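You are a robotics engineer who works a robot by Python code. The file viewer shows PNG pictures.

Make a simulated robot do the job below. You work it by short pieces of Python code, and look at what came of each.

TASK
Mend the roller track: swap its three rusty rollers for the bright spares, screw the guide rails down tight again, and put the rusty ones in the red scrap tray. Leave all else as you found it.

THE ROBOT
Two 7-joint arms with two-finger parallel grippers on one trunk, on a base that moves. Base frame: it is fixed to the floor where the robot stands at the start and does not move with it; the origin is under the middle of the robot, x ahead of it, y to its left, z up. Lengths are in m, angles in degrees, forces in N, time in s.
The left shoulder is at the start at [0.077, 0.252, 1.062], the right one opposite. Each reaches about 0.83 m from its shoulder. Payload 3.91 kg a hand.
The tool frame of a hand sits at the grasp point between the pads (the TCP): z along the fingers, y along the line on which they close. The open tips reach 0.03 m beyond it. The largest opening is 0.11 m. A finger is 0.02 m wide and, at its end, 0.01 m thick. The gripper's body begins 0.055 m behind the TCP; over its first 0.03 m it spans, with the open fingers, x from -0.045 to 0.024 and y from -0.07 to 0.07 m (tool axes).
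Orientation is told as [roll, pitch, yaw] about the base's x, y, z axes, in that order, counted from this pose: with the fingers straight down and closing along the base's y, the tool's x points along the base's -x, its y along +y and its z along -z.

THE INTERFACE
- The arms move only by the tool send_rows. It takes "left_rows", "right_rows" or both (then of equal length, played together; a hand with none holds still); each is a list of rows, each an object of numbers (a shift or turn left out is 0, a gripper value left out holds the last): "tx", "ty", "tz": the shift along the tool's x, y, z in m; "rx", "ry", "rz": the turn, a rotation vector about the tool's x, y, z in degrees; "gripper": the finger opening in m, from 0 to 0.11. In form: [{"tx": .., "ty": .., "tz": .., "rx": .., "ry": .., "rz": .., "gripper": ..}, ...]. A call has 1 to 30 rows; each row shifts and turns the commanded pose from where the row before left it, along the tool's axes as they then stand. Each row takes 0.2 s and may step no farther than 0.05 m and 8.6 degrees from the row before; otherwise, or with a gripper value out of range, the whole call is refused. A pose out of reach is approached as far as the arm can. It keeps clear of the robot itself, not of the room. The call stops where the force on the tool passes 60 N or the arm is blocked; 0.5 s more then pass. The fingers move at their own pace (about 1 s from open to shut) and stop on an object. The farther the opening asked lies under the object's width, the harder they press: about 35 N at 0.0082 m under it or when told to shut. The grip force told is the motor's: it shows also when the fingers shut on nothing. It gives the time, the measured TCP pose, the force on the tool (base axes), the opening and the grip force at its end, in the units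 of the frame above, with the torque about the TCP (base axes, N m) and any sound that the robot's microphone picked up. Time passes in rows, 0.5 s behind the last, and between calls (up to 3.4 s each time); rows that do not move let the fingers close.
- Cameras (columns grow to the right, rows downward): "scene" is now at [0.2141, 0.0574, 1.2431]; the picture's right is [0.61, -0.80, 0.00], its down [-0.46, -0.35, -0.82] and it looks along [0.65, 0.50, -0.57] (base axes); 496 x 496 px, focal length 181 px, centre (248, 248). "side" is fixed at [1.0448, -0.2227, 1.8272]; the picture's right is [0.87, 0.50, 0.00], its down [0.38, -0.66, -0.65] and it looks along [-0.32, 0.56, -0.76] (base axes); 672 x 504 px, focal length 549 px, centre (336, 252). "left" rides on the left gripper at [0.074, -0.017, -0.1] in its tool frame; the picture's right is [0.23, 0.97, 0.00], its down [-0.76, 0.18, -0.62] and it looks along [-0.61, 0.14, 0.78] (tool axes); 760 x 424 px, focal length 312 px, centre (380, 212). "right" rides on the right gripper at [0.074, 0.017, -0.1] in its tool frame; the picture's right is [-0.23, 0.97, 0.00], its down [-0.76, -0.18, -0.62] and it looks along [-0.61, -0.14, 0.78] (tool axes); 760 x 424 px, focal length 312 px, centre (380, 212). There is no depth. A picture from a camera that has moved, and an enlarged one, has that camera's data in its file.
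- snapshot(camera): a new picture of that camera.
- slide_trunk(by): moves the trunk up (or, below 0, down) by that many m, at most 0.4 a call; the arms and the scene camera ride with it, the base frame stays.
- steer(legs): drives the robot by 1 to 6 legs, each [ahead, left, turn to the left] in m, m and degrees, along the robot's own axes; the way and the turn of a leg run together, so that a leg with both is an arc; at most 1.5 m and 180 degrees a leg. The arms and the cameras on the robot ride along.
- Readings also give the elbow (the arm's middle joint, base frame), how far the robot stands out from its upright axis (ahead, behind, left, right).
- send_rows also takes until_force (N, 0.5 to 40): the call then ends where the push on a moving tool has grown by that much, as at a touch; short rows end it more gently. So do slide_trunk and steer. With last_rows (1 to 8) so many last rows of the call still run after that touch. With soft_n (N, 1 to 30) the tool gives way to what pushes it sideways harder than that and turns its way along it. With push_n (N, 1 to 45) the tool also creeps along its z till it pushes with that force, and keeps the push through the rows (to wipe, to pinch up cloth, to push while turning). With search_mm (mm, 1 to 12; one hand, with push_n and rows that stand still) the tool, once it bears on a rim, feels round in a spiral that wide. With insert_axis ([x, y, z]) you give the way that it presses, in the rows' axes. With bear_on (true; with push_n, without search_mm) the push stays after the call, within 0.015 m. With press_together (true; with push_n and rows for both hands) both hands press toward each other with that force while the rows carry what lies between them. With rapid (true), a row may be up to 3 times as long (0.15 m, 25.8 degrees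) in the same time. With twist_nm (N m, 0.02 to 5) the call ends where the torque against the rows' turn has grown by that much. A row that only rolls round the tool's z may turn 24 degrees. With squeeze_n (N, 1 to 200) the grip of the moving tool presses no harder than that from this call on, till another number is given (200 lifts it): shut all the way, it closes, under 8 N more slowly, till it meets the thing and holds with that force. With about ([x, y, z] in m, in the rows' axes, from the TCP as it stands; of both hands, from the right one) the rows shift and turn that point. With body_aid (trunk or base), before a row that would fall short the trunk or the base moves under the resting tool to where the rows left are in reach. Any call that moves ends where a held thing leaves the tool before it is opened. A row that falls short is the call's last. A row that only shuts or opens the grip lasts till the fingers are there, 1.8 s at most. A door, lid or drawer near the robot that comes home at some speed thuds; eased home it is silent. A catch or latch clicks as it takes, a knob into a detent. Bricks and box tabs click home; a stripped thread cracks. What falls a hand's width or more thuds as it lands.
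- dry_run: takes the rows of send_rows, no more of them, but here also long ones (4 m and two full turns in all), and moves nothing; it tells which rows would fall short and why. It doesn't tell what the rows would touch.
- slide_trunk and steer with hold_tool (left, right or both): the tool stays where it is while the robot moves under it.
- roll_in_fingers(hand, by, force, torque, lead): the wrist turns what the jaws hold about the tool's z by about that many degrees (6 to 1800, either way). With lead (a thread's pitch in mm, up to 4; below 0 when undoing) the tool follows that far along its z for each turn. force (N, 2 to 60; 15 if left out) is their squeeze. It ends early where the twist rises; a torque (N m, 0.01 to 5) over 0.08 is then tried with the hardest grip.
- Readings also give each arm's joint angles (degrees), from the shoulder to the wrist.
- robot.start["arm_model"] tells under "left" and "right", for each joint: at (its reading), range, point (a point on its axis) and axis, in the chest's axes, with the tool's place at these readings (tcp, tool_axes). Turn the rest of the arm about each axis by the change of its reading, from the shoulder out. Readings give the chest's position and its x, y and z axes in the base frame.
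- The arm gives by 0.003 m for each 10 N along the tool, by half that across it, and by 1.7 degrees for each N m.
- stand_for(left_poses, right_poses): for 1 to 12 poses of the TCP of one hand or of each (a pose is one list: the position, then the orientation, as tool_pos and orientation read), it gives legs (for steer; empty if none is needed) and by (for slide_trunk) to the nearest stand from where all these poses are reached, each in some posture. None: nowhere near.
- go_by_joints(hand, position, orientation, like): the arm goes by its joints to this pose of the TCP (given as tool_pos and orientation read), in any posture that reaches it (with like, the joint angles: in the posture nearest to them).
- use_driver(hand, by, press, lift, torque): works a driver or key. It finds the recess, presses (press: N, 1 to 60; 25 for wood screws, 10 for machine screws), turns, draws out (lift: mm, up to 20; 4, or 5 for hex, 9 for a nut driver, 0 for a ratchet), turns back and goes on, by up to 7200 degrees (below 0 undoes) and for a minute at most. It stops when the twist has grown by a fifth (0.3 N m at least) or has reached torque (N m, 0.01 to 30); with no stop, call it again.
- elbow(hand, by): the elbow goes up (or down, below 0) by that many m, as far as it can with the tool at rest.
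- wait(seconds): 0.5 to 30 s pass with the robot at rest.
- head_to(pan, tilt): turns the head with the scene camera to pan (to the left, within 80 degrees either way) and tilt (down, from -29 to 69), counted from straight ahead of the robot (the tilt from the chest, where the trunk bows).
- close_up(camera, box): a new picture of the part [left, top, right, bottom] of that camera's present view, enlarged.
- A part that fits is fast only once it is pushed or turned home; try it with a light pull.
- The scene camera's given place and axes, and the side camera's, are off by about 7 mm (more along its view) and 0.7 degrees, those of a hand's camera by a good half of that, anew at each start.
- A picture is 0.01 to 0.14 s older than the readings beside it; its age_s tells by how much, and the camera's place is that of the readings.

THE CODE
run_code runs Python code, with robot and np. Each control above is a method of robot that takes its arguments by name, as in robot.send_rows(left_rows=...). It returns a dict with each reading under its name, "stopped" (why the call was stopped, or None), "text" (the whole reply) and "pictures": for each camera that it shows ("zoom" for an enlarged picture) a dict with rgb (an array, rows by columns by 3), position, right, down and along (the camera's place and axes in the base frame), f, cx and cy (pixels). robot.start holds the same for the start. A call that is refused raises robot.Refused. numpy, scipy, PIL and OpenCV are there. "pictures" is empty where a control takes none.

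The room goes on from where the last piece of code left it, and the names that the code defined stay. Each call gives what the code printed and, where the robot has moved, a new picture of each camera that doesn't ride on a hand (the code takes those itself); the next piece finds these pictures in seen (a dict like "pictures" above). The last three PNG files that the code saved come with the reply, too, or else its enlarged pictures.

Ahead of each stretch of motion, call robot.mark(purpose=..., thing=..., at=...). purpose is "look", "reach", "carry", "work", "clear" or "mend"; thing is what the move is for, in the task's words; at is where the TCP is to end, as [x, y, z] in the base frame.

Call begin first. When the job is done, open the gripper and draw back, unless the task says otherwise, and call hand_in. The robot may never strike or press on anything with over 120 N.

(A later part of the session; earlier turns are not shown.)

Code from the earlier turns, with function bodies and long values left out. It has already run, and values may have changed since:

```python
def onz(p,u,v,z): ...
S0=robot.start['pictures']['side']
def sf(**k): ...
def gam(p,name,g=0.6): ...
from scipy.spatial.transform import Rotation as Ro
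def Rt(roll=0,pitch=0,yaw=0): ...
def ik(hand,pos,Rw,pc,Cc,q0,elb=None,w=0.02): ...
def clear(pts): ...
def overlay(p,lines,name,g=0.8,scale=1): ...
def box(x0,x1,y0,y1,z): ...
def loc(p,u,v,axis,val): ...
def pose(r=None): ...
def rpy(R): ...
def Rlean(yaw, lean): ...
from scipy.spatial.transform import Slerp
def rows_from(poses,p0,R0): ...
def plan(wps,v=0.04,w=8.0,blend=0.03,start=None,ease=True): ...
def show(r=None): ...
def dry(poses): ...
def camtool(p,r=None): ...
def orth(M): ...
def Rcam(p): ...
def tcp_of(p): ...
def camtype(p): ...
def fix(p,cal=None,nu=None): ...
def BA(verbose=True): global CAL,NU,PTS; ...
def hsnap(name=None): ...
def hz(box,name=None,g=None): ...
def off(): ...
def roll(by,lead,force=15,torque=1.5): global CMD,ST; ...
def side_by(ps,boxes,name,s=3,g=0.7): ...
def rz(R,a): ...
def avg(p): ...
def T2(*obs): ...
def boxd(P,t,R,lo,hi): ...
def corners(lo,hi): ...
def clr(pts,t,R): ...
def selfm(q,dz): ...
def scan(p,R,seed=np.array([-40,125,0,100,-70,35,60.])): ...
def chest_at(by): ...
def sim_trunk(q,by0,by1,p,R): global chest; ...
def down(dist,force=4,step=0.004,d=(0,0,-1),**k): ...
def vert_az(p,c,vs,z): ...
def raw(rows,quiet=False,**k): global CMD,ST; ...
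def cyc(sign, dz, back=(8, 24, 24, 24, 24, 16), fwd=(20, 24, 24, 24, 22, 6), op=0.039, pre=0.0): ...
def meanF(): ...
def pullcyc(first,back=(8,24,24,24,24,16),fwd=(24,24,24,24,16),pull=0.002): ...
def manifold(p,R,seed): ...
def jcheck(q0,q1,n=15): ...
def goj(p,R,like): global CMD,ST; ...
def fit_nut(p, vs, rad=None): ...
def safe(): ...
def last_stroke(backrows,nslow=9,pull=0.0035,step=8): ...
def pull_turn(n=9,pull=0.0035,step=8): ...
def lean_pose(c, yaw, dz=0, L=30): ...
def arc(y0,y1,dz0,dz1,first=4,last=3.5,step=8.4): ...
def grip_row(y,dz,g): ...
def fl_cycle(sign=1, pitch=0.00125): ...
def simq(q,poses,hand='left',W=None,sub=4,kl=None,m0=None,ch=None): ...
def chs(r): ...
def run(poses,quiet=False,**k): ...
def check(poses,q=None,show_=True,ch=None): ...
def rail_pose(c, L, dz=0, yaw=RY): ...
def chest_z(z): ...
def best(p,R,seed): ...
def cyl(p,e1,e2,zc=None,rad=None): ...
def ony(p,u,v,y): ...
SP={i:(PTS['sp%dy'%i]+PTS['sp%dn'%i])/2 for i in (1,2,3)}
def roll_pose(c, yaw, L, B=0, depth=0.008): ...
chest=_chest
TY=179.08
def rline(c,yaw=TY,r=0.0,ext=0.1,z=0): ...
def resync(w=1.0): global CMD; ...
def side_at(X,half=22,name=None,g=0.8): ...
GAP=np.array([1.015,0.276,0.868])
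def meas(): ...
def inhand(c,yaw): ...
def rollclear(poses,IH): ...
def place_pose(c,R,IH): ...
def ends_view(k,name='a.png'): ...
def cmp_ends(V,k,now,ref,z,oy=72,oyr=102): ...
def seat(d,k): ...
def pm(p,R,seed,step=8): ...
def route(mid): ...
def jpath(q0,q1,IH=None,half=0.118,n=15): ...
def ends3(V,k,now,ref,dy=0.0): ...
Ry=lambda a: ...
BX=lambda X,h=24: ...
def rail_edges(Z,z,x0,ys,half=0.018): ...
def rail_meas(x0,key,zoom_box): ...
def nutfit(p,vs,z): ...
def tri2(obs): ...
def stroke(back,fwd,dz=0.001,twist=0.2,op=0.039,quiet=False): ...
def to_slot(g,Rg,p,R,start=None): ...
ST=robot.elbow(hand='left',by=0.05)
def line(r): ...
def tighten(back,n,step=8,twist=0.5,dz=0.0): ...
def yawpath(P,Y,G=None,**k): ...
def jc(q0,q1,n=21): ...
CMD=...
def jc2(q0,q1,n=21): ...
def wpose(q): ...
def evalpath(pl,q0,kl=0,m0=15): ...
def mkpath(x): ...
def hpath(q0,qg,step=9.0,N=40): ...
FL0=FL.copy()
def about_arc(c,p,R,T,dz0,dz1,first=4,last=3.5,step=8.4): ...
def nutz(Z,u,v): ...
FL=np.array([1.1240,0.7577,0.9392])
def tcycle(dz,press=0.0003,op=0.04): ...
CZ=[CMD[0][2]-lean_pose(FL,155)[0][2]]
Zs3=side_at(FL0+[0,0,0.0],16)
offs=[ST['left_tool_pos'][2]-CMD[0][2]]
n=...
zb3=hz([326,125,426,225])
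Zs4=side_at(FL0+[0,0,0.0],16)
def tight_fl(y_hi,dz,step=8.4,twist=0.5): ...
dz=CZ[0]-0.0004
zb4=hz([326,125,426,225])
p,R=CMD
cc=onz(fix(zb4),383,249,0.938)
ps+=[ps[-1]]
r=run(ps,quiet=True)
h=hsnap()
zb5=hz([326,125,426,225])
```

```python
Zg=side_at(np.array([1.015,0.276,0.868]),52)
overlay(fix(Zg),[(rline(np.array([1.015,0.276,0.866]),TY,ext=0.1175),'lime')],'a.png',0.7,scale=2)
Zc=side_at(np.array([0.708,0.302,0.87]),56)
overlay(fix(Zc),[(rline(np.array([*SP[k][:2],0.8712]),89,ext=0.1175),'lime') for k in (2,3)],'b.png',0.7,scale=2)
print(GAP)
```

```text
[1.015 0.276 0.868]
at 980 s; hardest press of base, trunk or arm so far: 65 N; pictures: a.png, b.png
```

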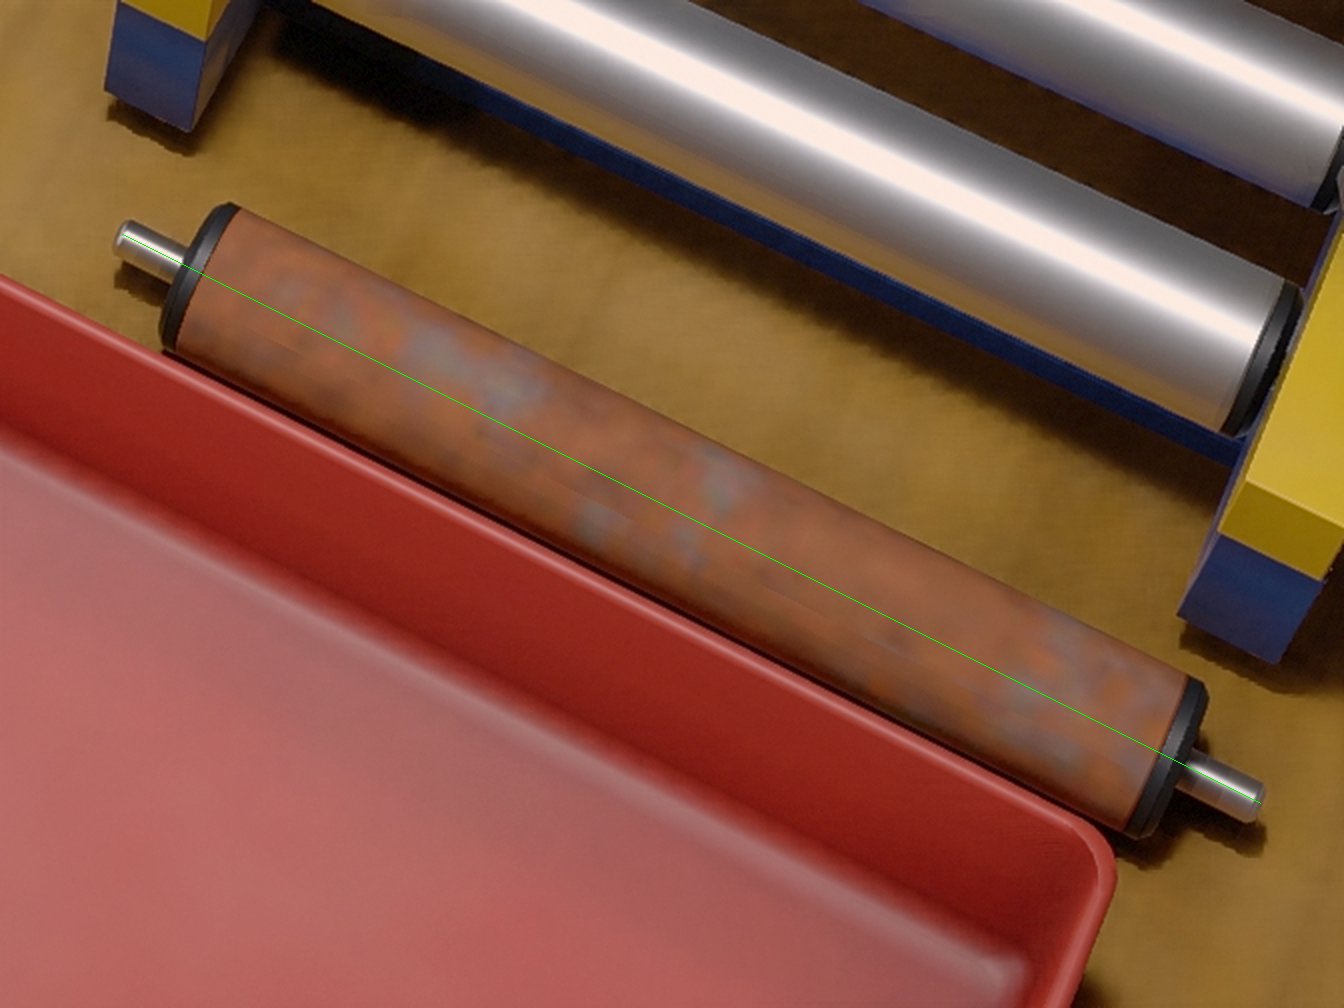

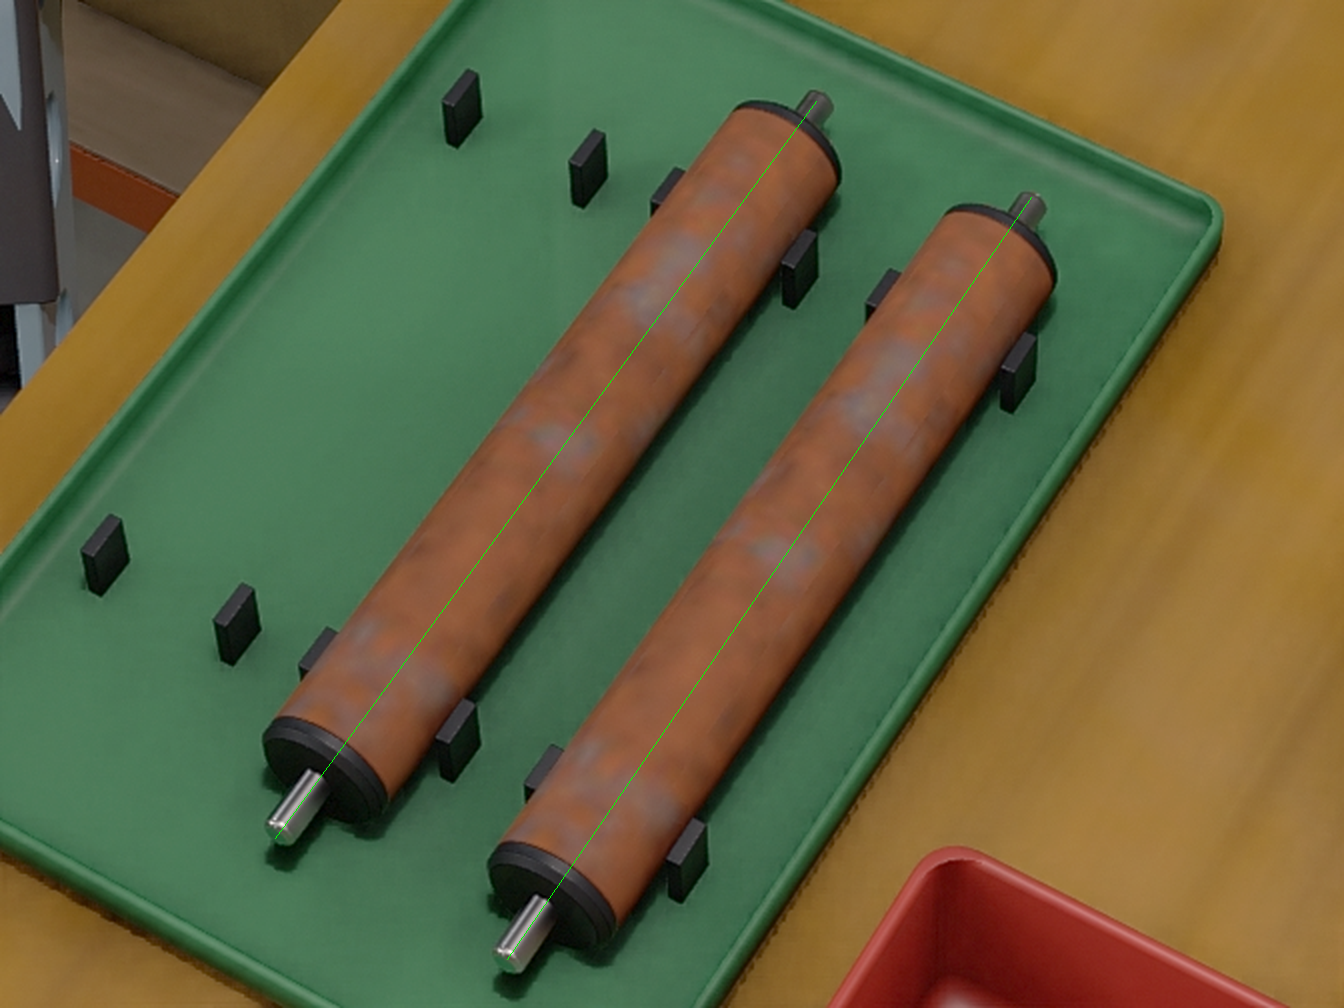

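```python
A=onz(fix(Zg),119/2,238/2,0.867);B=onz(fix(Zg),1258/2,803/2,0.867);cG=(A+B)/2;yG=np.degrees(np.arctan2(*(A-B)[1::-1]));print(cG,yG,np.linalg.norm(A-B))
c2=(onz(fix(Zc),279/2,832/2,0.871)+onz(fix(Zc),820/2,101/2,0.871))/2;c3=(onz(fix(Zc),507/2,961/2,0.871)+onz(fix(Zc),1033/2,203/2,0.871))/2;print(c2,c3)
S_=fix(seen['side']) if 'cam' in seen['side'] else fix(dict(S0,rgb=seen['side']['rgb']))
for uv in [(349,359),(499,431),(294,443)]: print('tray corner',onz(S_,*uv,0.906))
print('rim near gap',onz(fix(Zg),540/2,551/2,0.906))
p,R=CMD;qn=np.array(ST['left_joint angles'])
pG,RG=roll_pose(cG,yG,0,0,0.009);print(pG)
sl=Slerp([0,1],Ro.from_matrix([R,RG]))
pl=plan([(p-R[:,2]*0.04,R,0.042),(np.array([1.06,0.62,1.0]),sl(0.3).as_matrix(),0.042),(pG+[0.002,0.01,0.105],RG,0.042),(pG+[0,0,0.05],RG,0.042)],v=0.04)
q=check(pl);q=check(plan([(pG,RG,None)],start=pl[-1][:2]),q)
o=simq(qn,pl)
for (qq,pts,e),P in zip(o,pl): print(qq.round(),pts[3].round(3),P[0].round(3),clr(pts,P[0],P[1]).round(3))
```

```text
[1.0147 0.2749 0.867 ] 179.3121026136665 0.2346255455167147
[0.6785 0.3033 0.871 ] [0.7385 0.3009 0.871 ]
tray corner [0.8166 0.2327 0.906 ]
tray corner [1.1084 0.2354 0.906 ]
tray corner [0.8107 0.0461 0.906 ]
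rim near gap [0.9984 0.2356 0.906 ]
[1.0147 0.2749 0.888 ]
n 16 clear [0.083 0.191 0.211 0.051] at [0 6 0 0] ens [0.083, 0.083, 0.084] err 0.0 q [-32. 144. -26.  77.   1.  43.  19.] elb [0.797 0.353 1.332] margin J2 2
n 3 clear [0.163 0.303 0.242 0.082] at [2 0 0 0] ens [0.154, 0.144, 0.163] err 0.0 q [-39. 141. -22.  74.   2.  39.  19.] elb [0.81  0.347 1.297] margin J2 4
[ 16. 116. -91.  67.  18.  19. -17.] [0.799 0.59  1.312] [1.107 0.751 0.969] [0.083 0.244 0.211 0.051]
[ 15. 122. -89.  74.  18.  19. -17.] [0.79  0.579 1.341] [1.093 0.733 0.989] [0.097 0.226 0.214 0.066]
[ 10. 125. -84.  80.  17.  19. -16.] [0.789 0.558 1.358] [1.082 0.696 0.993] [0.104 0.216 0.222 0.071]
[  6. 129. -79.  85.  16.  20. -14.] [0.787 0.535 1.373] [1.071 0.658 0.996] [0.109 0.206 0.229 0.075]
[  2. 133. -75.  88.  16.  21. -12.] [0.784 0.512 1.383] [1.061 0.621 0.999] [0.112 0.198 0.235 0.079]
[ -3. 135. -70.  91.  15.  23. -10.] [0.784 0.488 1.389] [1.055 0.583 0.999] [0.115 0.193 0.24  0.079]
[ -7. 138. -66.  92.  15.  25.  -7.] [0.783 0.464 1.392] [1.05  0.544 0.998] [0.12  0.191 0.242 0.079]
[-10. 141. -61.  92.  16.  28.  -5.] [0.781 0.441 1.392] [1.045 0.506 0.998] [0.128 0.191 0.242 0.078]
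[-14. 143. -57.  92.  16.  31.  -3.] [0.779 0.419 1.392] [1.04  0.467 0.997] [0.141 0.198 0.242 0.078]
[-16. 145. -52.  90.  14.  34.   1.] [0.777 0.403 1.39 ] [1.035 0.429 0.996] [0.156 0.211 0.242 0.078]
[-17. 145. -46.  88.   7.  37.   9.] [0.778 0.398 1.388] [1.03  0.39  0.995] [0.17  0.225 0.242 0.078]
[-18. 145. -40.  86.   2.  40.  14.] [0.779 0.39  1.383] [1.025 0.352 0.994] [0.184 0.244 0.242 0.079]
[-21. 145. -34.  82.  -0.  45.  18.] [0.782 0.38  1.375] [1.02  0.314 0.994] [0.188 0.266 0.242 0.08 ]
[-26. 145. -29.  78.   1.  46.  19.] [0.788 0.363 1.357] [1.016 0.282 0.976] [0.185 0.288 0.242 0.08 ]
[-30. 144. -27.  77.   1.  44.  19.] [0.795 0.356 1.34 ] [1.015 0.277 0.949] [0.179 0.295 0.242 0.081]
[-32. 144. -26.  77.   1.  43.  19.] [0.797 0.353 1.332] [1.015 0.275 0.938] [0.177 0.299 0.242 0.082]
at 980 s; hardest press of base, trunk or arm so far: 65 N; pictures: none, as the robot has not moved
```

```python
robot.mark(purpose='clear',thing='thumb nut on the far left stud',at=[float(a) for a in p-R[:,2]*0.04])
run([(p,R,0.042)],quiet=True)
robot.mark(purpose='reach',thing='first rusty roller',at=[float(a) for a in pG])
pl=plan([(p-R[:,2]*0.04,R,0.042),(np.array([1.06,0.62,1.0]),sl(0.3).as_matrix(),0.042),(pG+[0.002,0.01,0.105],RG,0.042),(pG+[0,0,0.055],RG,0.042)],v=0.04)
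run(pl);print(safe())
h=hsnap();off();resync();h['cmd']=(CMD[0].copy(),CMD[1].copy())
overlay(fix(h),[(rline(cG,yG,r=0,z=0.016),'lime'),(rline(cG,yG,r=0.016),'cyan'),(rline(cG,yG,r=-0.016),'cyan')],'a.png',scale=2)
check(plan([(pG,RG,None)]))
Z=side_at(FL+[0,0,-0.005],16,'b.png',0.6)
```

```text
t 984.7 tcp [1.0198, 0.2735, 0.9452] [-0.1, 0.1, 179.7] F [0.9, -0.3, 0.4] M [0.02, 0.01, 0.0] w 0.0421 gf 0.0
  q [-26.4, 136.3, -18.3, 76.1, -17.8, 45.4, 31.5] elb [0.8103, 0.3919, 1.3306] chest [0.2786, 0.3696, 1.1993] stopped: None
   ["left joints allow a turn about the tool's z of: [230.0, -160.0]", 'hardest press of base, trunk or arm so far: 65 N']
[0.1612 0.3015 0.2437 0.0772]
off mm [ 5.1 -1.4  2.2] [3.8 0.5 2.4] rot [ 0.04 -0.25  0.4 ]
n 4 clear [0.146 0.302 0.244 0.079] at [3 0 0 0] ens [0.142, 0.126, 0.118] err 0.0 q [-35. 134. -14.  74. -17.  40.  31.] elb [0.822 0.382 1.294] margin J2 11
at 985 s; hardest press of base, trunk or arm so far: 65 N; pictures: scene, side, a.png, b.png
```

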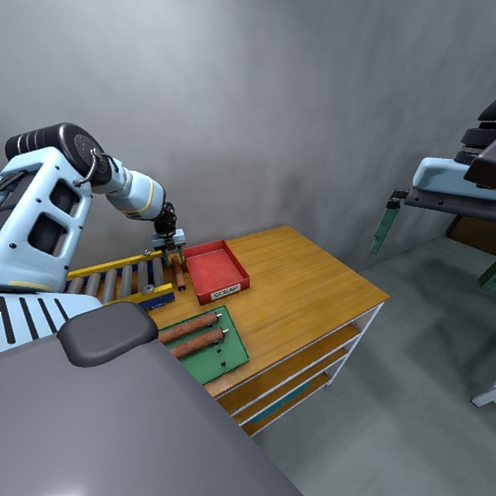

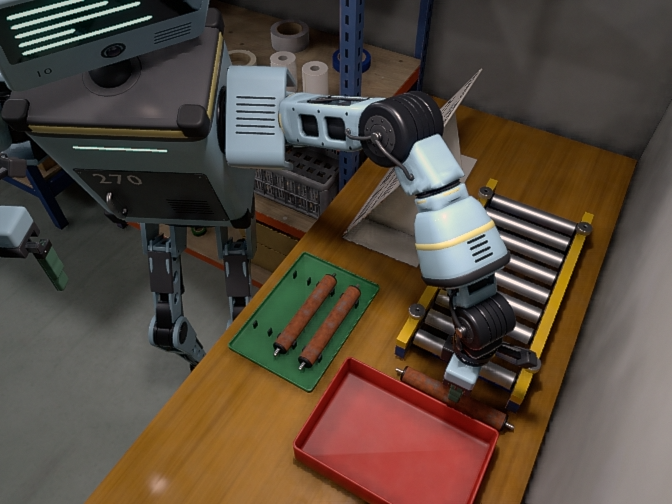

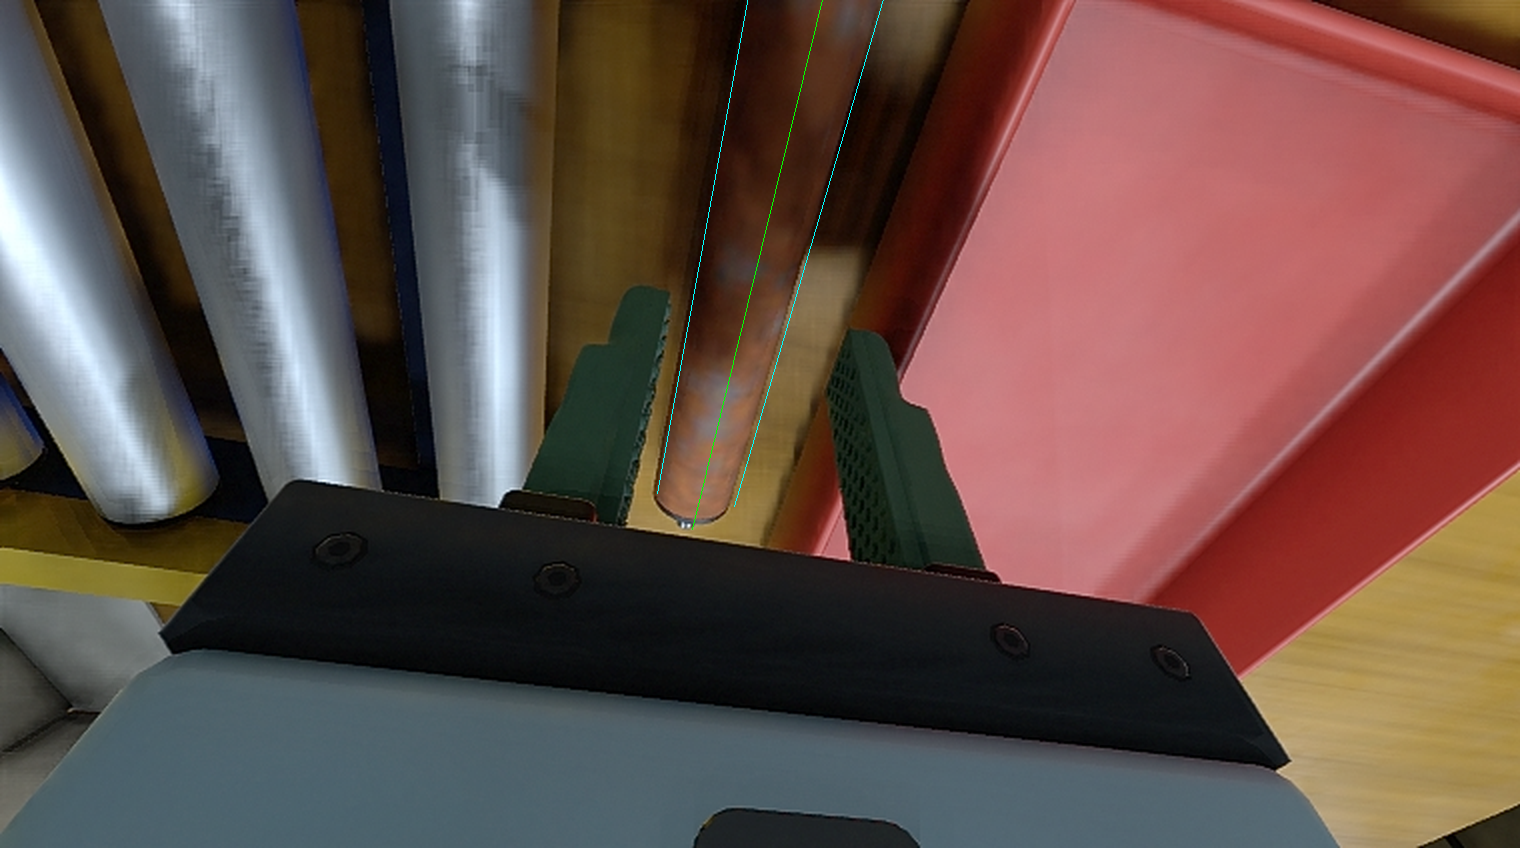

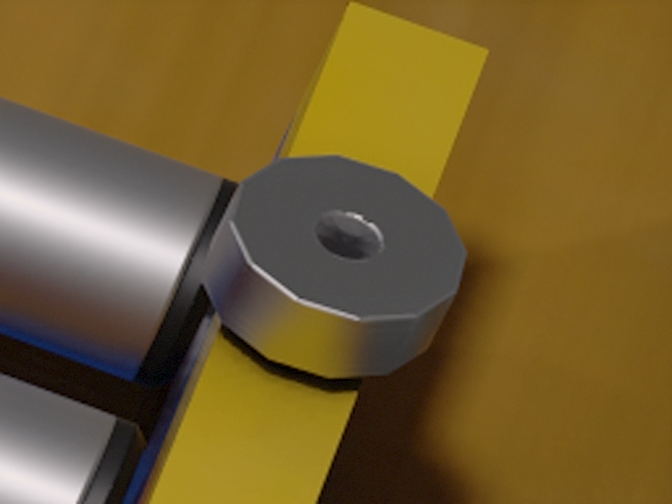

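```python
cG=np.array([1.0147,0.2762,0.867]);pG,RG=roll_pose(cG,179.3,0,0,0.009);pG=pG+[0,0.0004,0.0003]
pl=plan([(pG+[0,0,0.035],RG,0.040),(pG,RG,0.040)],v=0.016,blend=0.008)
run(pl+[(pG,RG,0.0)]);print(safe())
h=hsnap();off();resync(0.7)
IH=inhand(cG,179.3);IH=(np.array([IH[0][0],0,IH[0][2]]),IH[1]);print(IH)
p,R=CMD
RT=Rt(yaw=180.2)
def tray_pose(y,R_,IH): return place_pose([0.961,y,0.8695],R_,IH)
pt=tray_pose(0.088,RT,IH)
pl=[(p+[0,0,0.004],R,None)]+plan([(p+[0,0,0.085],R,None),(pt+[0.003,0.012,0.085],RT,None),(pt+[0,0,0.012],RT,None)],v=0.034,start=(p+[0,0,0.004],R),blend=0.03)
q=check(pl);print(dry(pl))
for P,R_,_ in pl: print((P+R_@IH[0]).round(3))
```

```text
t 986.6 tcp [1.015, 0.2753, 0.8871] [0.2, 0.0, 179.2] F [-0.1, -0.5, -0.2] M [0.02, -0.16, 0.05] w 0.031 gf 35.5
  q [-35.3, 133.9, -13.4, 74.4, -17.6, 40.2, 30.8] elb [0.8212, 0.3858, 1.2905] chest [0.2785, 0.3698, 1.1993] stopped: None
   ["left joints allow a turn about the tool's z of: [230.0, -160.0]", 'hardest press of base, trunk or arm so far: 65 N']
[0.1452 0.3149 0.2435 0.0815]
off mm [ 0.3 -1.3 -1.2] [-0.6 -0.3 -1.2] rot [-0.19 -0.11 -0.08]
(array([0.0001, 0.    , 0.0201]), array([-1.    ,  0.0015, -0.001 ]))
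n 13 clear [0.146 0.295 0.243 0.082] at [0 3 0 0] ens [0.145, 0.14, 0.113] err 0.0 q [-51. 145.  16.  57. -32.  54.  55.] elb [0.798 0.296 1.251] margin J2 2
every row is in reach
[1.015 0.276 0.871]
[1.015 0.276 0.885]
[1.015 0.276 0.911]
[1.013 0.271 0.941]
[1.006 0.245 0.953]
[0.997 0.216 0.953]
[0.989 0.186 0.953]
[0.98  0.156 0.954]
[0.972 0.127 0.954]
[0.964 0.101 0.941]
[0.962 0.093 0.912]
[0.961 0.09  0.891]
[0.961 0.088 0.882]
at 987 s; hardest press of base, trunk or arm so far: 65 N; pictures: scene, side
```

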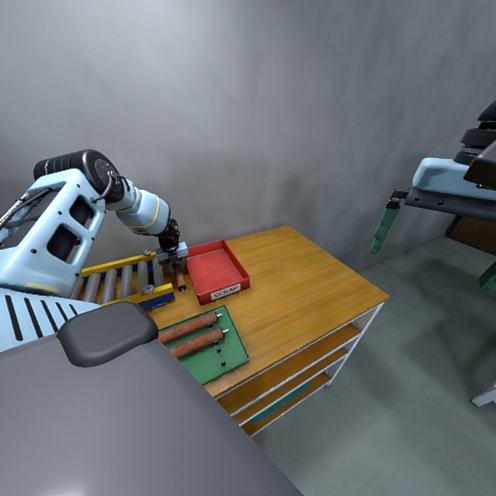

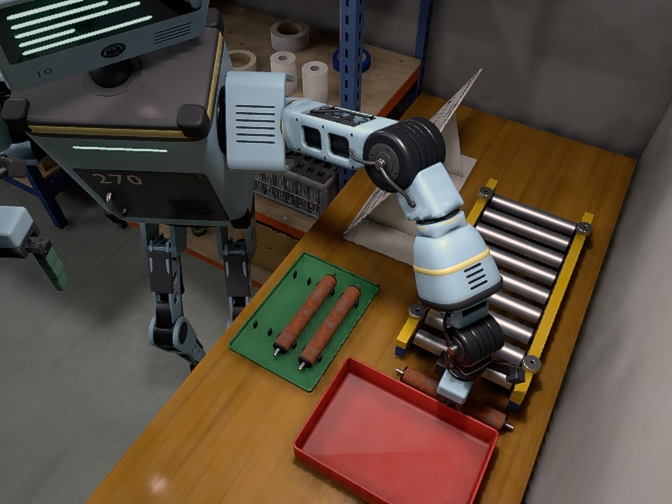

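```python
pt=tray_pose(0.091,RT,IH)
robot.mark(purpose='carry',thing='first rusty roller',at=[float(a) for a in pt])
pl=[(p+[0,0,0.004],R,None)]+plan([(p+[0,0,0.085],R,None),(pt+[0.003,0.012,0.085],RT,None),(pt+[0,0,0.010],RT,None)],v=0.034,start=(p+[0,0,0.004],R),blend=0.03)
run(pl);print(safe())
if not ST['stopped']:
    down(0.015,force=4,step=0.003)
h=hsnap('a.png');off();t,R_=meas();print(t+R_@IH[0])
```

```text
t 989.8 tcp [0.9604, 0.0901, 0.8989] [0.4, -0.3, -179.8] F [0.6, 0.0, -1.9] M [-0.02, -0.01, -0.01] w 0.031 gf 35.1
  q [-46.5, 141.2, 20.2, 60.5, -39.4, 55.6, 59.2] elb [0.8106, 0.3139, 1.2395] chest [0.2814, 0.3655, 1.1825] stopped: None
   ["left joints allow a turn about the tool's z of: [240.0, -120.0]", 'hardest press of base, trunk or arm so far: 65 N']
[0.158  0.432  0.2474 0.1359]
t 991.1 tcp [0.9623, 0.0894, 0.8909] [0.4, -0.3, -179.8] F [1.4, -0.8, -1.0] M [0.01, 0.16, 0.05] w 0.031 gf 34.7
  q [-49.1, 139.8, 24.4, 59.5, -43.2, 56.3, 60.5] elb [0.8171, 0.3107, 1.231] chest [0.2817, 0.3656, 1.1837] stopped: stopped in row 4 (left hand): the force on the tool changed by as much as was asked; the commanded pose now lies on the row's line, as far along as the tool got
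   ["left joints allow a turn about the tool's z of: [240.0, -120.0]", 'hardest press of base, trunk or arm so far: 65 N', "stopped in row 4 (left hand): the force on the tool changed by as much as was asked; the commanded pose now lies on the row's line, as far along as the tool got"]
off mm [0. 0. 0.] [-0.8  0.5  0.3] rot [-0.02 -0.08  0.01]
[0.9619 0.0895 0.871 ]
at 991 s; hardest press of base, trunk or arm so far: 65 N; pictures: scene, side, a.png
```

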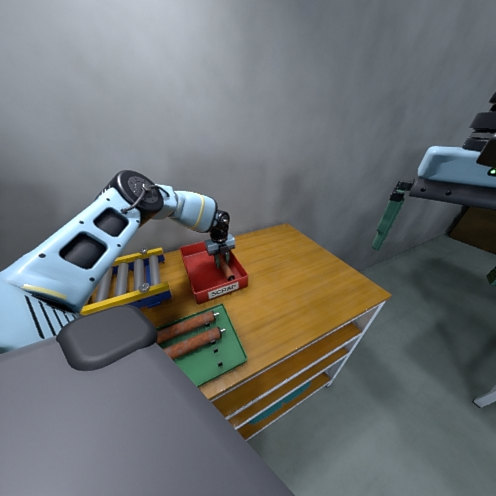

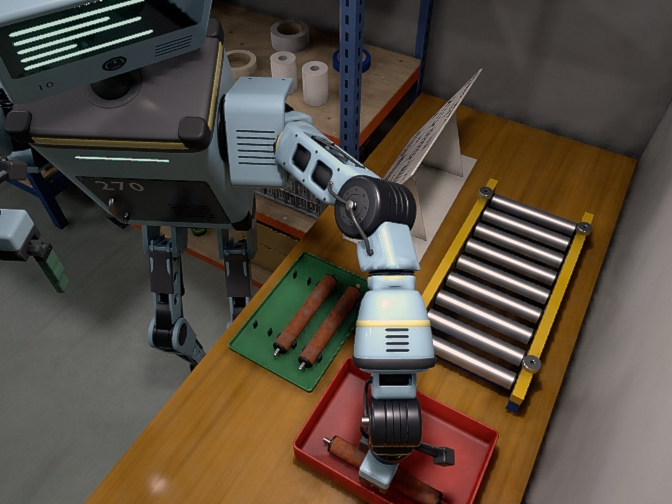

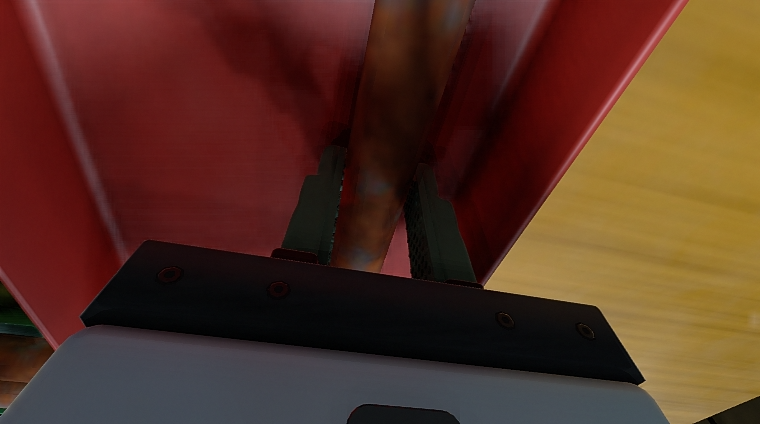

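```python
resync();p,R=CMD;qn=np.array(ST['left_joint angles'])
_chest=chest
def with_chest(z):
    global chest
    if z is None: chest=_chest
    else:
        c_=chest_z(z);chest=lambda r=None:c_
try:
  for z in (None,1.205,1.225):
    with_chest(z);print('trunk',z)
    for nm,c,L,B in (('c3',c3,0,4),('c3',c3,0,10),('c3',c3,20,4),('c2',c2,20,6),('c2',c2,20,10),('c2',c2,10,10)):
        P,R_=roll_pose(c,89,L,B,0.009);print('  ',nm,L,B,best(P,R_,[-35,130,10,127,-80,45,25]),'|',best(P+[0,0,0.09],R_,[-25,128,10,127,-70,55,25]))
    for y,L,yw in ((0.14,0,180),(0.19,20,180),(0.19,20,0),(0.14,20,0)):
        P,R_=roll_pose(np.array([0.961,y,0.871]),yw,L,0,0.009);print('   tray',y,L,yw,best(P,R_,[-45,130,20,65,-45,55,yw-120]))
finally: with_chest(None)
```

```text
trunk None
   c3 0 4 q[  4. 108. -12. 135. -96.  55.  21.] clr 0.039 margin 9 | q[ 12. 141. -20. 139. -60.  34.  -1.] clr 0.150 margin 5
   c3 0 10 q[ -8. 135. -17. 132. -66.  24.  -0.] clr 0.121 margin 12 | q[ 13. 137. -21. 135. -52.  39. -11.] clr 0.140 margin 9
   c3 20 4 q[-31. 113.  25. 126. -84.  74.  21.] clr 0.072 margin 18 | q[-18. 106.  31. 129. -76.  91.  20.] clr 0.060 margin 15
   c2 20 6 q[-52. 110.  50. 133. -88.  81.  32.] clr 0.044 margin 11 | q[-54. 104.  72. 137. -76.  97.  33.] clr 0.028 margin 7
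   c2 20 10 q[-45. 111.  41. 131. -83.  76.  27.] clr 0.053 margin 13 | q[-42. 104.  58. 135. -73.  93.  28.] clr 0.036 margin 9
   c2 10 10 q[-34. 103.  31. 137. -90.  70.  27.] clr 0.032 margin 7 | q[-33.  96.  52. 140. -77.  89.  27.] clr 0.016 margin 4
   tray 0.14 0 180 q[-46. 127.  33.  72. -62.  59.  68.] clr 0.113 margin 20
   tray 0.19 20 180 q[-48. 129.  20.  57. -27.  71.  40.] clr 0.114 margin 18
   tray 0.19 20 0 q[-32. 122.  19.  97. -99.  52. -78.] clr 0.102 margin 25
   tray 0.14 20 0 q[-43. 125.  34.  88. -97.  56. -81.] clr 0.108 margin 22
trunk 1.205
   c3 0 4 q[-11. 109.  -3. 133. -99.  51.  22.] clr 0.051 margin 11 | q[  3. 139. -18. 137. -65.  32.   4.] clr 0.153 margin 7
   c3 0 10 q[-11. 113.  -7. 129. -86.  44.  11.] clr 0.065 margin 15 | q[  4. 136. -19. 133. -54.  36.  -9.] clr 0.145 margin 11
   c3 20 4 q[-41. 115.  28. 123. -86.  71.  21.] clr 0.088 margin 21 | q[-33. 106.  40. 128. -80.  91.  20.] clr 0.068 margin 16
   c2 20 6 q[-52. 115.  41. 130. -88.  74.  31.] clr 0.076 margin 14 | q[-56. 106.  66. 135. -79.  94.  32.] clr 0.048 margin 9
   c2 20 10 q[-50. 114.  39. 128. -84.  72.  26.] clr 0.075 margin 16 | q[-54. 105.  63. 133. -76.  92.  28.] clr 0.047 margin 11
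   c2 10 10 q[-49. 104.  40. 134. -93.  69.  26.] clr 0.043 margin 10 | q[-59.  97.  71. 138. -82.  88.  27.] clr 0.026 margin 6
   tray 0.14 0 180 q[-51. 132.  28.  68. -54.  54.  64.] clr 0.135 margin 15
   tray 0.19 20 180 q[-55. 136.  10.  52. -13.  69.  33.] clr 0.138 margin 11
   tray 0.19 20 0 q[-41. 123.  23.  93. -99.  50. -78.] clr 0.113 margin 24
   tray 0.14 20 0 q[-48. 129.  29.  85. -93.  51. -80.] clr 0.131 margin 18
trunk 1.225
   c3 0 4 q[ -25.  110.    4.  129. -100.   49.   23.] clr 0.061 margin 15 | q[ -5. 137. -15. 135. -70.  31.   8.] clr 0.154 margin 9
   c3 0 10 q[-24. 114.  -1. 126. -87.  41.  12.] clr 0.075 margin 18 | q[ -4. 133. -16. 131. -59.  34.  -5.] clr 0.146 margin 13
   c3 20 4 q[-43. 124.  20. 119. -82.  60.  19.] clr 0.132 margin 23 | q[-47. 106.  49. 125. -83.  90.  20.] clr 0.076 margin 19
   c2 20 6 q[-48. 126.  26. 127. -84.  60.  30.] clr 0.133 margin 17 | q[-53. 109.  55. 133. -81.  87.  30.] clr 0.079 margin 11
   c2 20 10 q[-47. 126.  24. 125. -79.  58.  23.] clr 0.134 margin 19 | q[-52. 108.  54. 131. -78.  86.  26.] clr 0.076 margin 13
   c2 10 10 q[-52. 109.  35. 130. -93.  63.  26.] clr 0.070 margin 14 | q[-56.  99.  60. 136. -84.  83.  26.] clr 0.052 margin 8
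   tray 0.14 0 180 q[-57. 137.  21.  63. -43.  50.  59.] clr 0.156 margin 9
   tray 0.19 20 180 q[-64. 142.  -0.  45.   4.  70.  26.] clr 0.156 margin 2
   tray 0.19 20 0 q[-47. 129.  18.  90. -95.  43. -77.] clr 0.141 margin 18
   tray 0.14 20 0 q[-54. 134.  25.  81. -89.  45. -81.] clr 0.152 margin 12
at 991 s; hardest press of base, trunk or arm so far: 65 N; pictures: none, as the robot has not moved
```

```python
p3c,R3c=roll_pose(c3,89,20,4,0.009)
try:
    with_chest(1.224)
    print(best(p+[0,0,0.04],R,qn))
    q1=ik('left',p+[0,0,0.04],R,*chest(),qn)[0];print(q1.round())
    sl=Slerp([0,1],Ro.from_matrix([R,R3c]))
    pl=plan([(p+[-0.02,0.02,0.085],sl(0.12).as_matrix(),0.042),(p3c-R3c[:,2]*0.085+[0.02,-0.01,0],sl(0.95).as_matrix(),0.042),(p3c-R3c[:,2]*0.036,R3c,0.042)],v=0.038,start=(p+[0,0,0.04],R))
    for q_ in (q1,selfm(q1,-0.02)[0]):
        q=check(pl+plan([(p3c,R3c,None)],start=pl[-1][:2]),q_)
    for P,R_,_ in pl: print((P+R_@[0,0,0.03]).round(3))
finally: with_chest(None)
```

```text
q[-60. 140.  32.  53. -46.  60.  60.] clr 0.165 margin 6
[-58. 142.  26.  53. -41.  59.  58.]
n 18 clear [0.146 0.221 0.233 0.137] at [17 17  0  0] ens [0.129, 0.117, 0.097] err 0.0 q [-40. 128.  15. 120. -79.  56.  19.] elb [0.825 0.409 1.308] margin J2 6
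n 18 clear [0.097 0.221 0.233 0.137] at [17 17 12  0] ens [0.107, 0.116, 0.093] err 0.0 q [-50. 116.  32. 120. -87.  70.  20.] elb [0.841 0.455 1.258] margin J1 6
[0.955 0.096 0.915]
[0.942 0.109 0.938]
[0.926 0.123 0.945]
[0.908 0.137 0.945]
[0.891 0.152 0.945]
[0.873 0.168 0.944]
[0.855 0.183 0.944]
[0.838 0.198 0.944]
[0.821 0.213 0.943]
[0.804 0.228 0.943]
[0.787 0.243 0.943]
[0.771 0.257 0.94 ]
[0.754 0.275 0.925]
[0.744 0.287 0.905]
[0.74  0.292 0.896]
at 991 s; hardest press of base, trunk or arm so far: 65 N; pictures: none, as the robot has not moved
```

```python
robot.mark(purpose='clear',thing='first rusty roller',at=[float(a) for a in p+[0,0,0.04]])
run([(p,R,0.042)],quiet=True)
robot.mark(purpose='reach',thing='second rusty roller',at=[float(a) for a in p3c])
sl=Slerp([0,1],Ro.from_matrix([R,R3c]))
pl=plan([(p+[0,0,0.04],R,0.042),(np.array([0.90,0.155,0.945]),sl(0.3).as_matrix(),0.042)],v=0.034,blend=0.015);check(pl)
run(pl,quiet=True)
z0=ST['chest position'][2]
ST=robot.slide_trunk(by=float(1.224-z0));show();print(safe())
CMD=(CMD[0]+[0,0,ST['chest position'][2]-z0],CMD[1]);h=hsnap('a.png');off();resync()
pl=plan([(p3c-R3c[:,2]*0.085+[0.02,-0.01,0],sl(0.95).as_matrix(),0.042),(p3c-R3c[:,2]*0.036,R3c,0.042)],v=0.038)
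q=check(pl+plan([(p3c,R3c,None)],start=pl[-1][:2]))
for P,R_,_ in pl: print((P+R_@[0,0,0.03]).round(3))
```

```text
n 7 clear [0.139 0.359 0.247 0.135] at [6 6 0 0] ens [0.126, 0.106, 0.109] err 0.0 q [-30. 131.  19.  85. -53.  62.  46.] elb [0.822 0.388 1.291] margin J2 7
t 994.7 tcp [0.9, 0.1521, 0.9785] [-2.0, -6.2, 153.1] F [1.0, -0.4, 0.6] M [0.04, 0.02, 0.0] w 0.0418 gf 0.1
  q [-38.3, 140.0, 10.9, 79.6, -39.7, 56.6, 37.7] elb [0.7976, 0.3594, 1.3478] chest [0.272, 0.3838, 1.2256] stopped: None
   ['hardest press of base, trunk or arm so far: 65 N']
[0.1872 0.3571 0.2301 0.1822]
off mm [ 0.  -2.9  1.7] [-0.  -1.9  2.3] rot [-0.07 -0.43  0.05]
n 14 clear [0.178 0.221 0.23  0.19 ] at [13 13  0  0] ens [0.157, 0.126, 0.148] err 0.0 q [-39. 139.   6. 119. -70.  45.  14.] elb [0.8   0.367 1.34 ] margin J2 7
[0.89  0.161 0.949]
[0.875 0.173 0.948]
[0.857 0.187 0.947]
[0.839 0.201 0.946]
[0.822 0.215 0.945]
[0.805 0.23  0.944]
[0.788 0.244 0.943]
[0.772 0.257 0.941]
[0.755 0.274 0.926]
[0.744 0.286 0.905]
[0.74  0.292 0.896]
at 995 s; hardest press of base, trunk or arm so far: 65 N; pictures: scene, side, a.png
```

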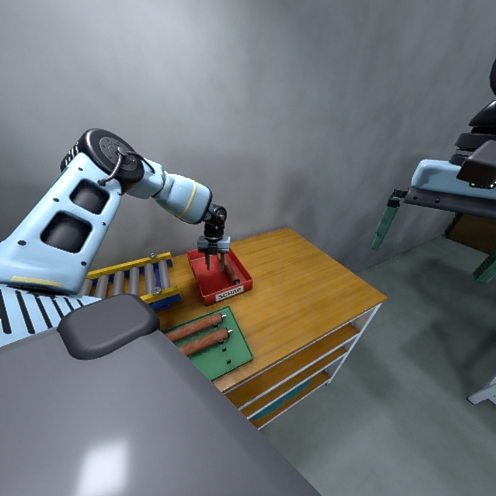

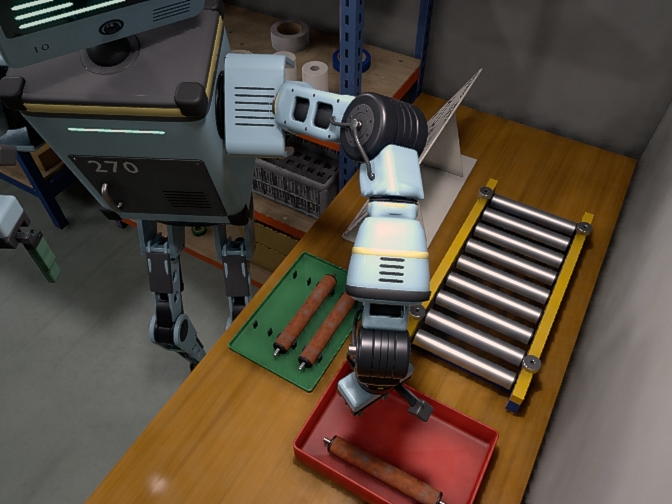

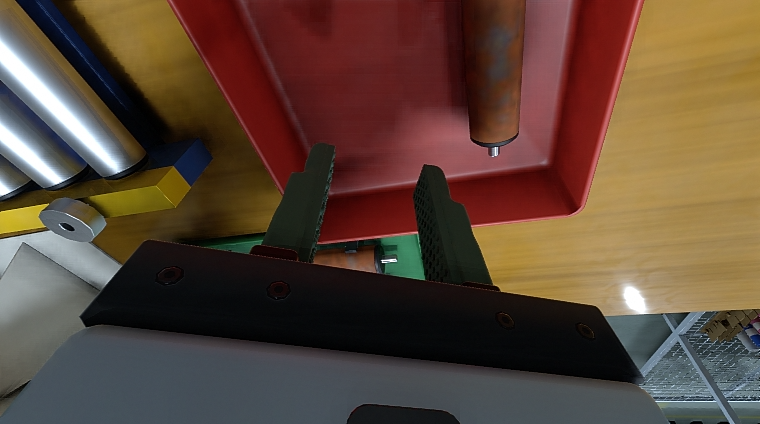

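```python
pl=plan([(p3c-R3c[:,2]*0.088+[0.015,-0.006,0],sl(0.96).as_matrix(),0.042),(p3c-R3c[:,2]*0.038,R3c,0.042)],v=0.038)
run(pl);print(safe())
h=hsnap();off();resync();h['cmd']=(CMD[0].copy(),CMD[1].copy())
overlay(fix(h),[(rline(c3,89,r=0,z=0.016),'lime'),(rline(c3,89,r=0.016),'cyan'),(rline(c3,89,r=-0.016),'cyan')],'a.png',scale=2)
check(plan([(p3c,R3c,None)]))
```

```text
t 997.4 tcp [0.7415, 0.2832, 0.9235] [4.5, -20.6, 87.5] F [0.7, -0.3, -0.3] M [-0.02, 0.01, 0.01] w 0.0418 gf 0.1
  q [-36.7, 131.9, 13.3, 118.8, -71.7, 56.7, 14.5] elb [0.8107, 0.4039, 1.3395] chest [0.2729, 0.3842, 1.2297] stopped: None
   ["left joints allow a turn about the tool's z of: [190.0, -160.0]", 'hardest press of base, trunk or arm so far: 65 N']
[0.1693 0.2312 0.2298 0.3831]
off mm [-0.5  2.5 -2.8] [-1.7  2.1 -1.7] rot [0.53 0.35 0.1 ]
n 3 clear [0.159 0.221 0.23  0.385] at [2 2 0 0] ens [0.158, 0.137, 0.142] err 0.0 q [-42. 132.  12. 118. -76.  52.  17.] elb [0.817 0.392 1.322] margin J2 15
at 997 s; hardest press of base, trunk or arm so far: 65 N; pictures: scene, side, a.png
```

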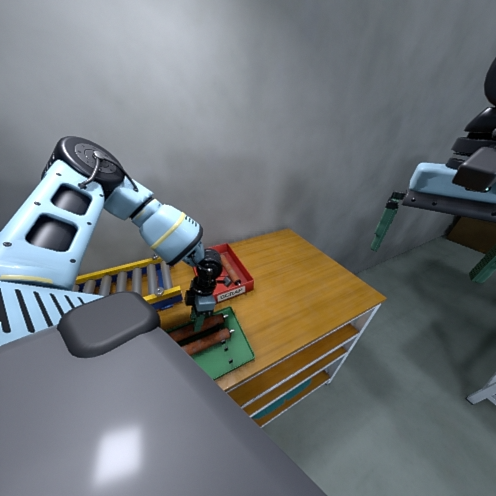

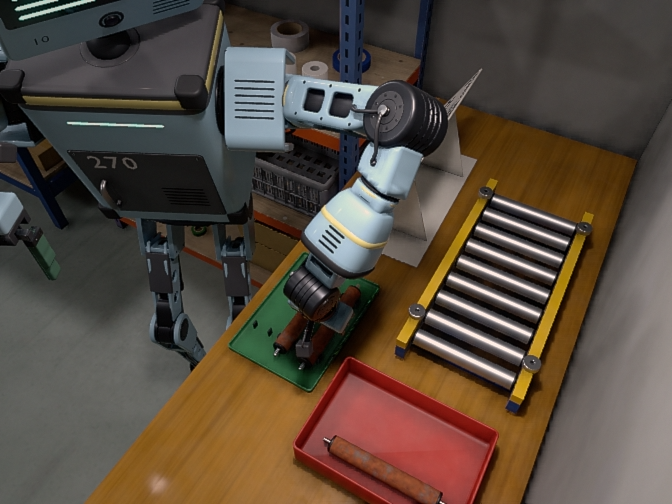

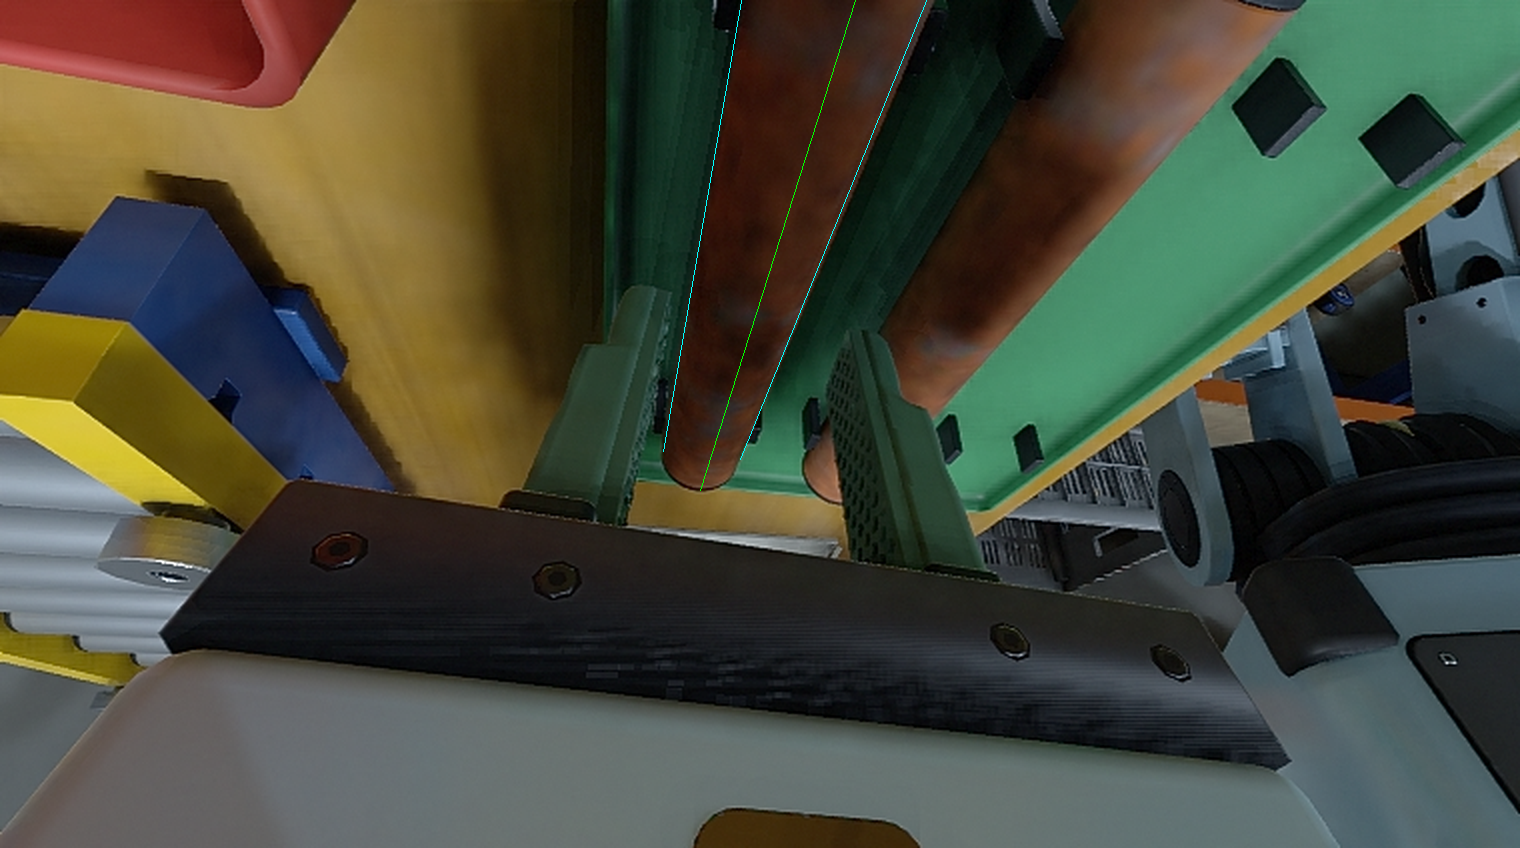

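```python
pl=plan([(p3c+[0,0,0.0005],R3c,None)],v=0.013)
run(pl+[(pl[-1][0],R3c,0.0)]);print(safe())
h=hsnap();off();resync(0.7)
IH=inhand(c3,89);IH=(np.array([IH[0][0],0,IH[0][2]]),IH[1]);print(IH)
def carry_to_tray(y):
    p,R=CMD;RT=roll_pose([0,0,0],0.3,20,0)[1];pt=place_pose([0.961,y,0.871],RT,IH);sl=Slerp([0,1],Ro.from_matrix([R,RT]))
    pl=[(p+[0,0,0.004],R,None)]+plan([(p+[0.004,-0.003,0.075],R,None),(np.array([0.5*(p[0]+pt[0])-0.02,0.5*(p[1]+y)-0.012,0.985]),sl(0.45).as_matrix(),None),(pt+[-0.003,0.004,0.085],RT,None),(pt+[0,0,0.009],RT,None)],v=0.036,start=(p+[0,0,0.004],R),blend=0.03)
    q=check(pl);print(dry(pl))
    for P,R_,_ in pl:
        c=P+R_@IH[0];u=R_@IH[1];print((c-0.118*u).round(3),(c+0.118*u).round(3))
    return pl,pt,RT
pl,pt,RT=carry_to_tray(0.142)
Zt=side_at(np.array([0.961,0.11,0.87]),62);overlay(fix(Zt),[(rline(np.array([0.962,0.09,0.871]),180.2,ext=0.1175),'lime')],'a.png',0.7)
```

```text
t 999.4 tcp [0.7407, 0.2935, 0.8926] [4.4, -19.9, 87.6] F [-0.5, 0.4, 1.2] M [-0.02, -0.02, 0.06] w 0.0309 gf 34.5
  q [-41.2, 131.9, 12.4, 118.4, -75.8, 52.1, 16.7] elb [0.816, 0.397, 1.3245] chest [0.2729, 0.3845, 1.2297] stopped: None
   ["left joints allow a turn about the tool's z of: [190.0, -160.0]", 'hardest press of base, trunk or arm so far: 65 N']
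[0.1581 0.2211 0.2294 0.3839]
off mm [ 1.  -0.2  1.4] [-1.2  0.5  1.2] rot [-0.11  0.22  0.21]
(array([0.0007, 0.    , 0.0227]), array([-0.9402, -0.0026,  0.3405]))
n 18 clear [0.156 0.22  0.229 0.216] at [17  0  0 17] ens [0.152, 0.14, 0.141] err 0.0 q [-54. 135.  24.  81. -88.  45. -81.] elb [0.817 0.362 1.284] margin J2 12
every row is in reach
[0.736 0.183 0.875] [0.74  0.419 0.875]
[0.737 0.182 0.89 ] [0.741 0.418 0.89 ]
[0.739 0.181 0.92 ] [0.743 0.417 0.92 ]
[0.743 0.171 0.944] [0.76  0.407 0.944]
[0.742 0.159 0.951] [0.791 0.39  0.95 ]
[0.744 0.147 0.955] [0.824 0.369 0.953]
[0.746 0.136 0.959] [0.856 0.346 0.956]
[0.75  0.128 0.962] [0.887 0.321 0.959]
[0.757 0.124 0.964] [0.918 0.296 0.96 ]
[0.765 0.124 0.963] [0.949 0.273 0.96 ]
[0.777 0.127 0.962] [0.979 0.249 0.959]
[0.79  0.131 0.961] [1.006 0.224 0.958]
[0.805 0.135 0.959] [1.032 0.199 0.957]
[0.821 0.141 0.957] [1.055 0.173 0.956]
[0.834 0.148 0.948] [1.07  0.149 0.948]
[0.842 0.144 0.915] [1.078 0.144 0.915]
[0.843 0.142 0.89 ] [1.079 0.143 0.891]
[0.843 0.142 0.88 ] [1.079 0.142 0.88 ]
Traceback (most recent call last):
  File "code260", line 14, in <module>
    Zt=side_at(np.array([0.961,0.11,0.87]),62);overlay(fix(Zt),[(rline(np.array([0.962,0.09,0.871]),180.2,ext=0.1175),'lime')],'a.png',0.7)
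  File "code116", line 9, in side_at
    u,v=proj(fix(S0),X);p=zoom('side',[u-half*4/3,v-half,u+half*4/3,v+half])
                          ~~~~^^^^^^^^^^^^^^^^^^^^^^^^^^^^^^^^^^^^^^^^^^^^^^
  File "code2", line 10, in zoom
    r=robot.close_up(camera=cam,box=box)
Refused: 522.66641991495 is not a number from 0 to 504
at 999 s; hardest press of base, trunk or arm so far: 65 N; pictures: scene, side
```

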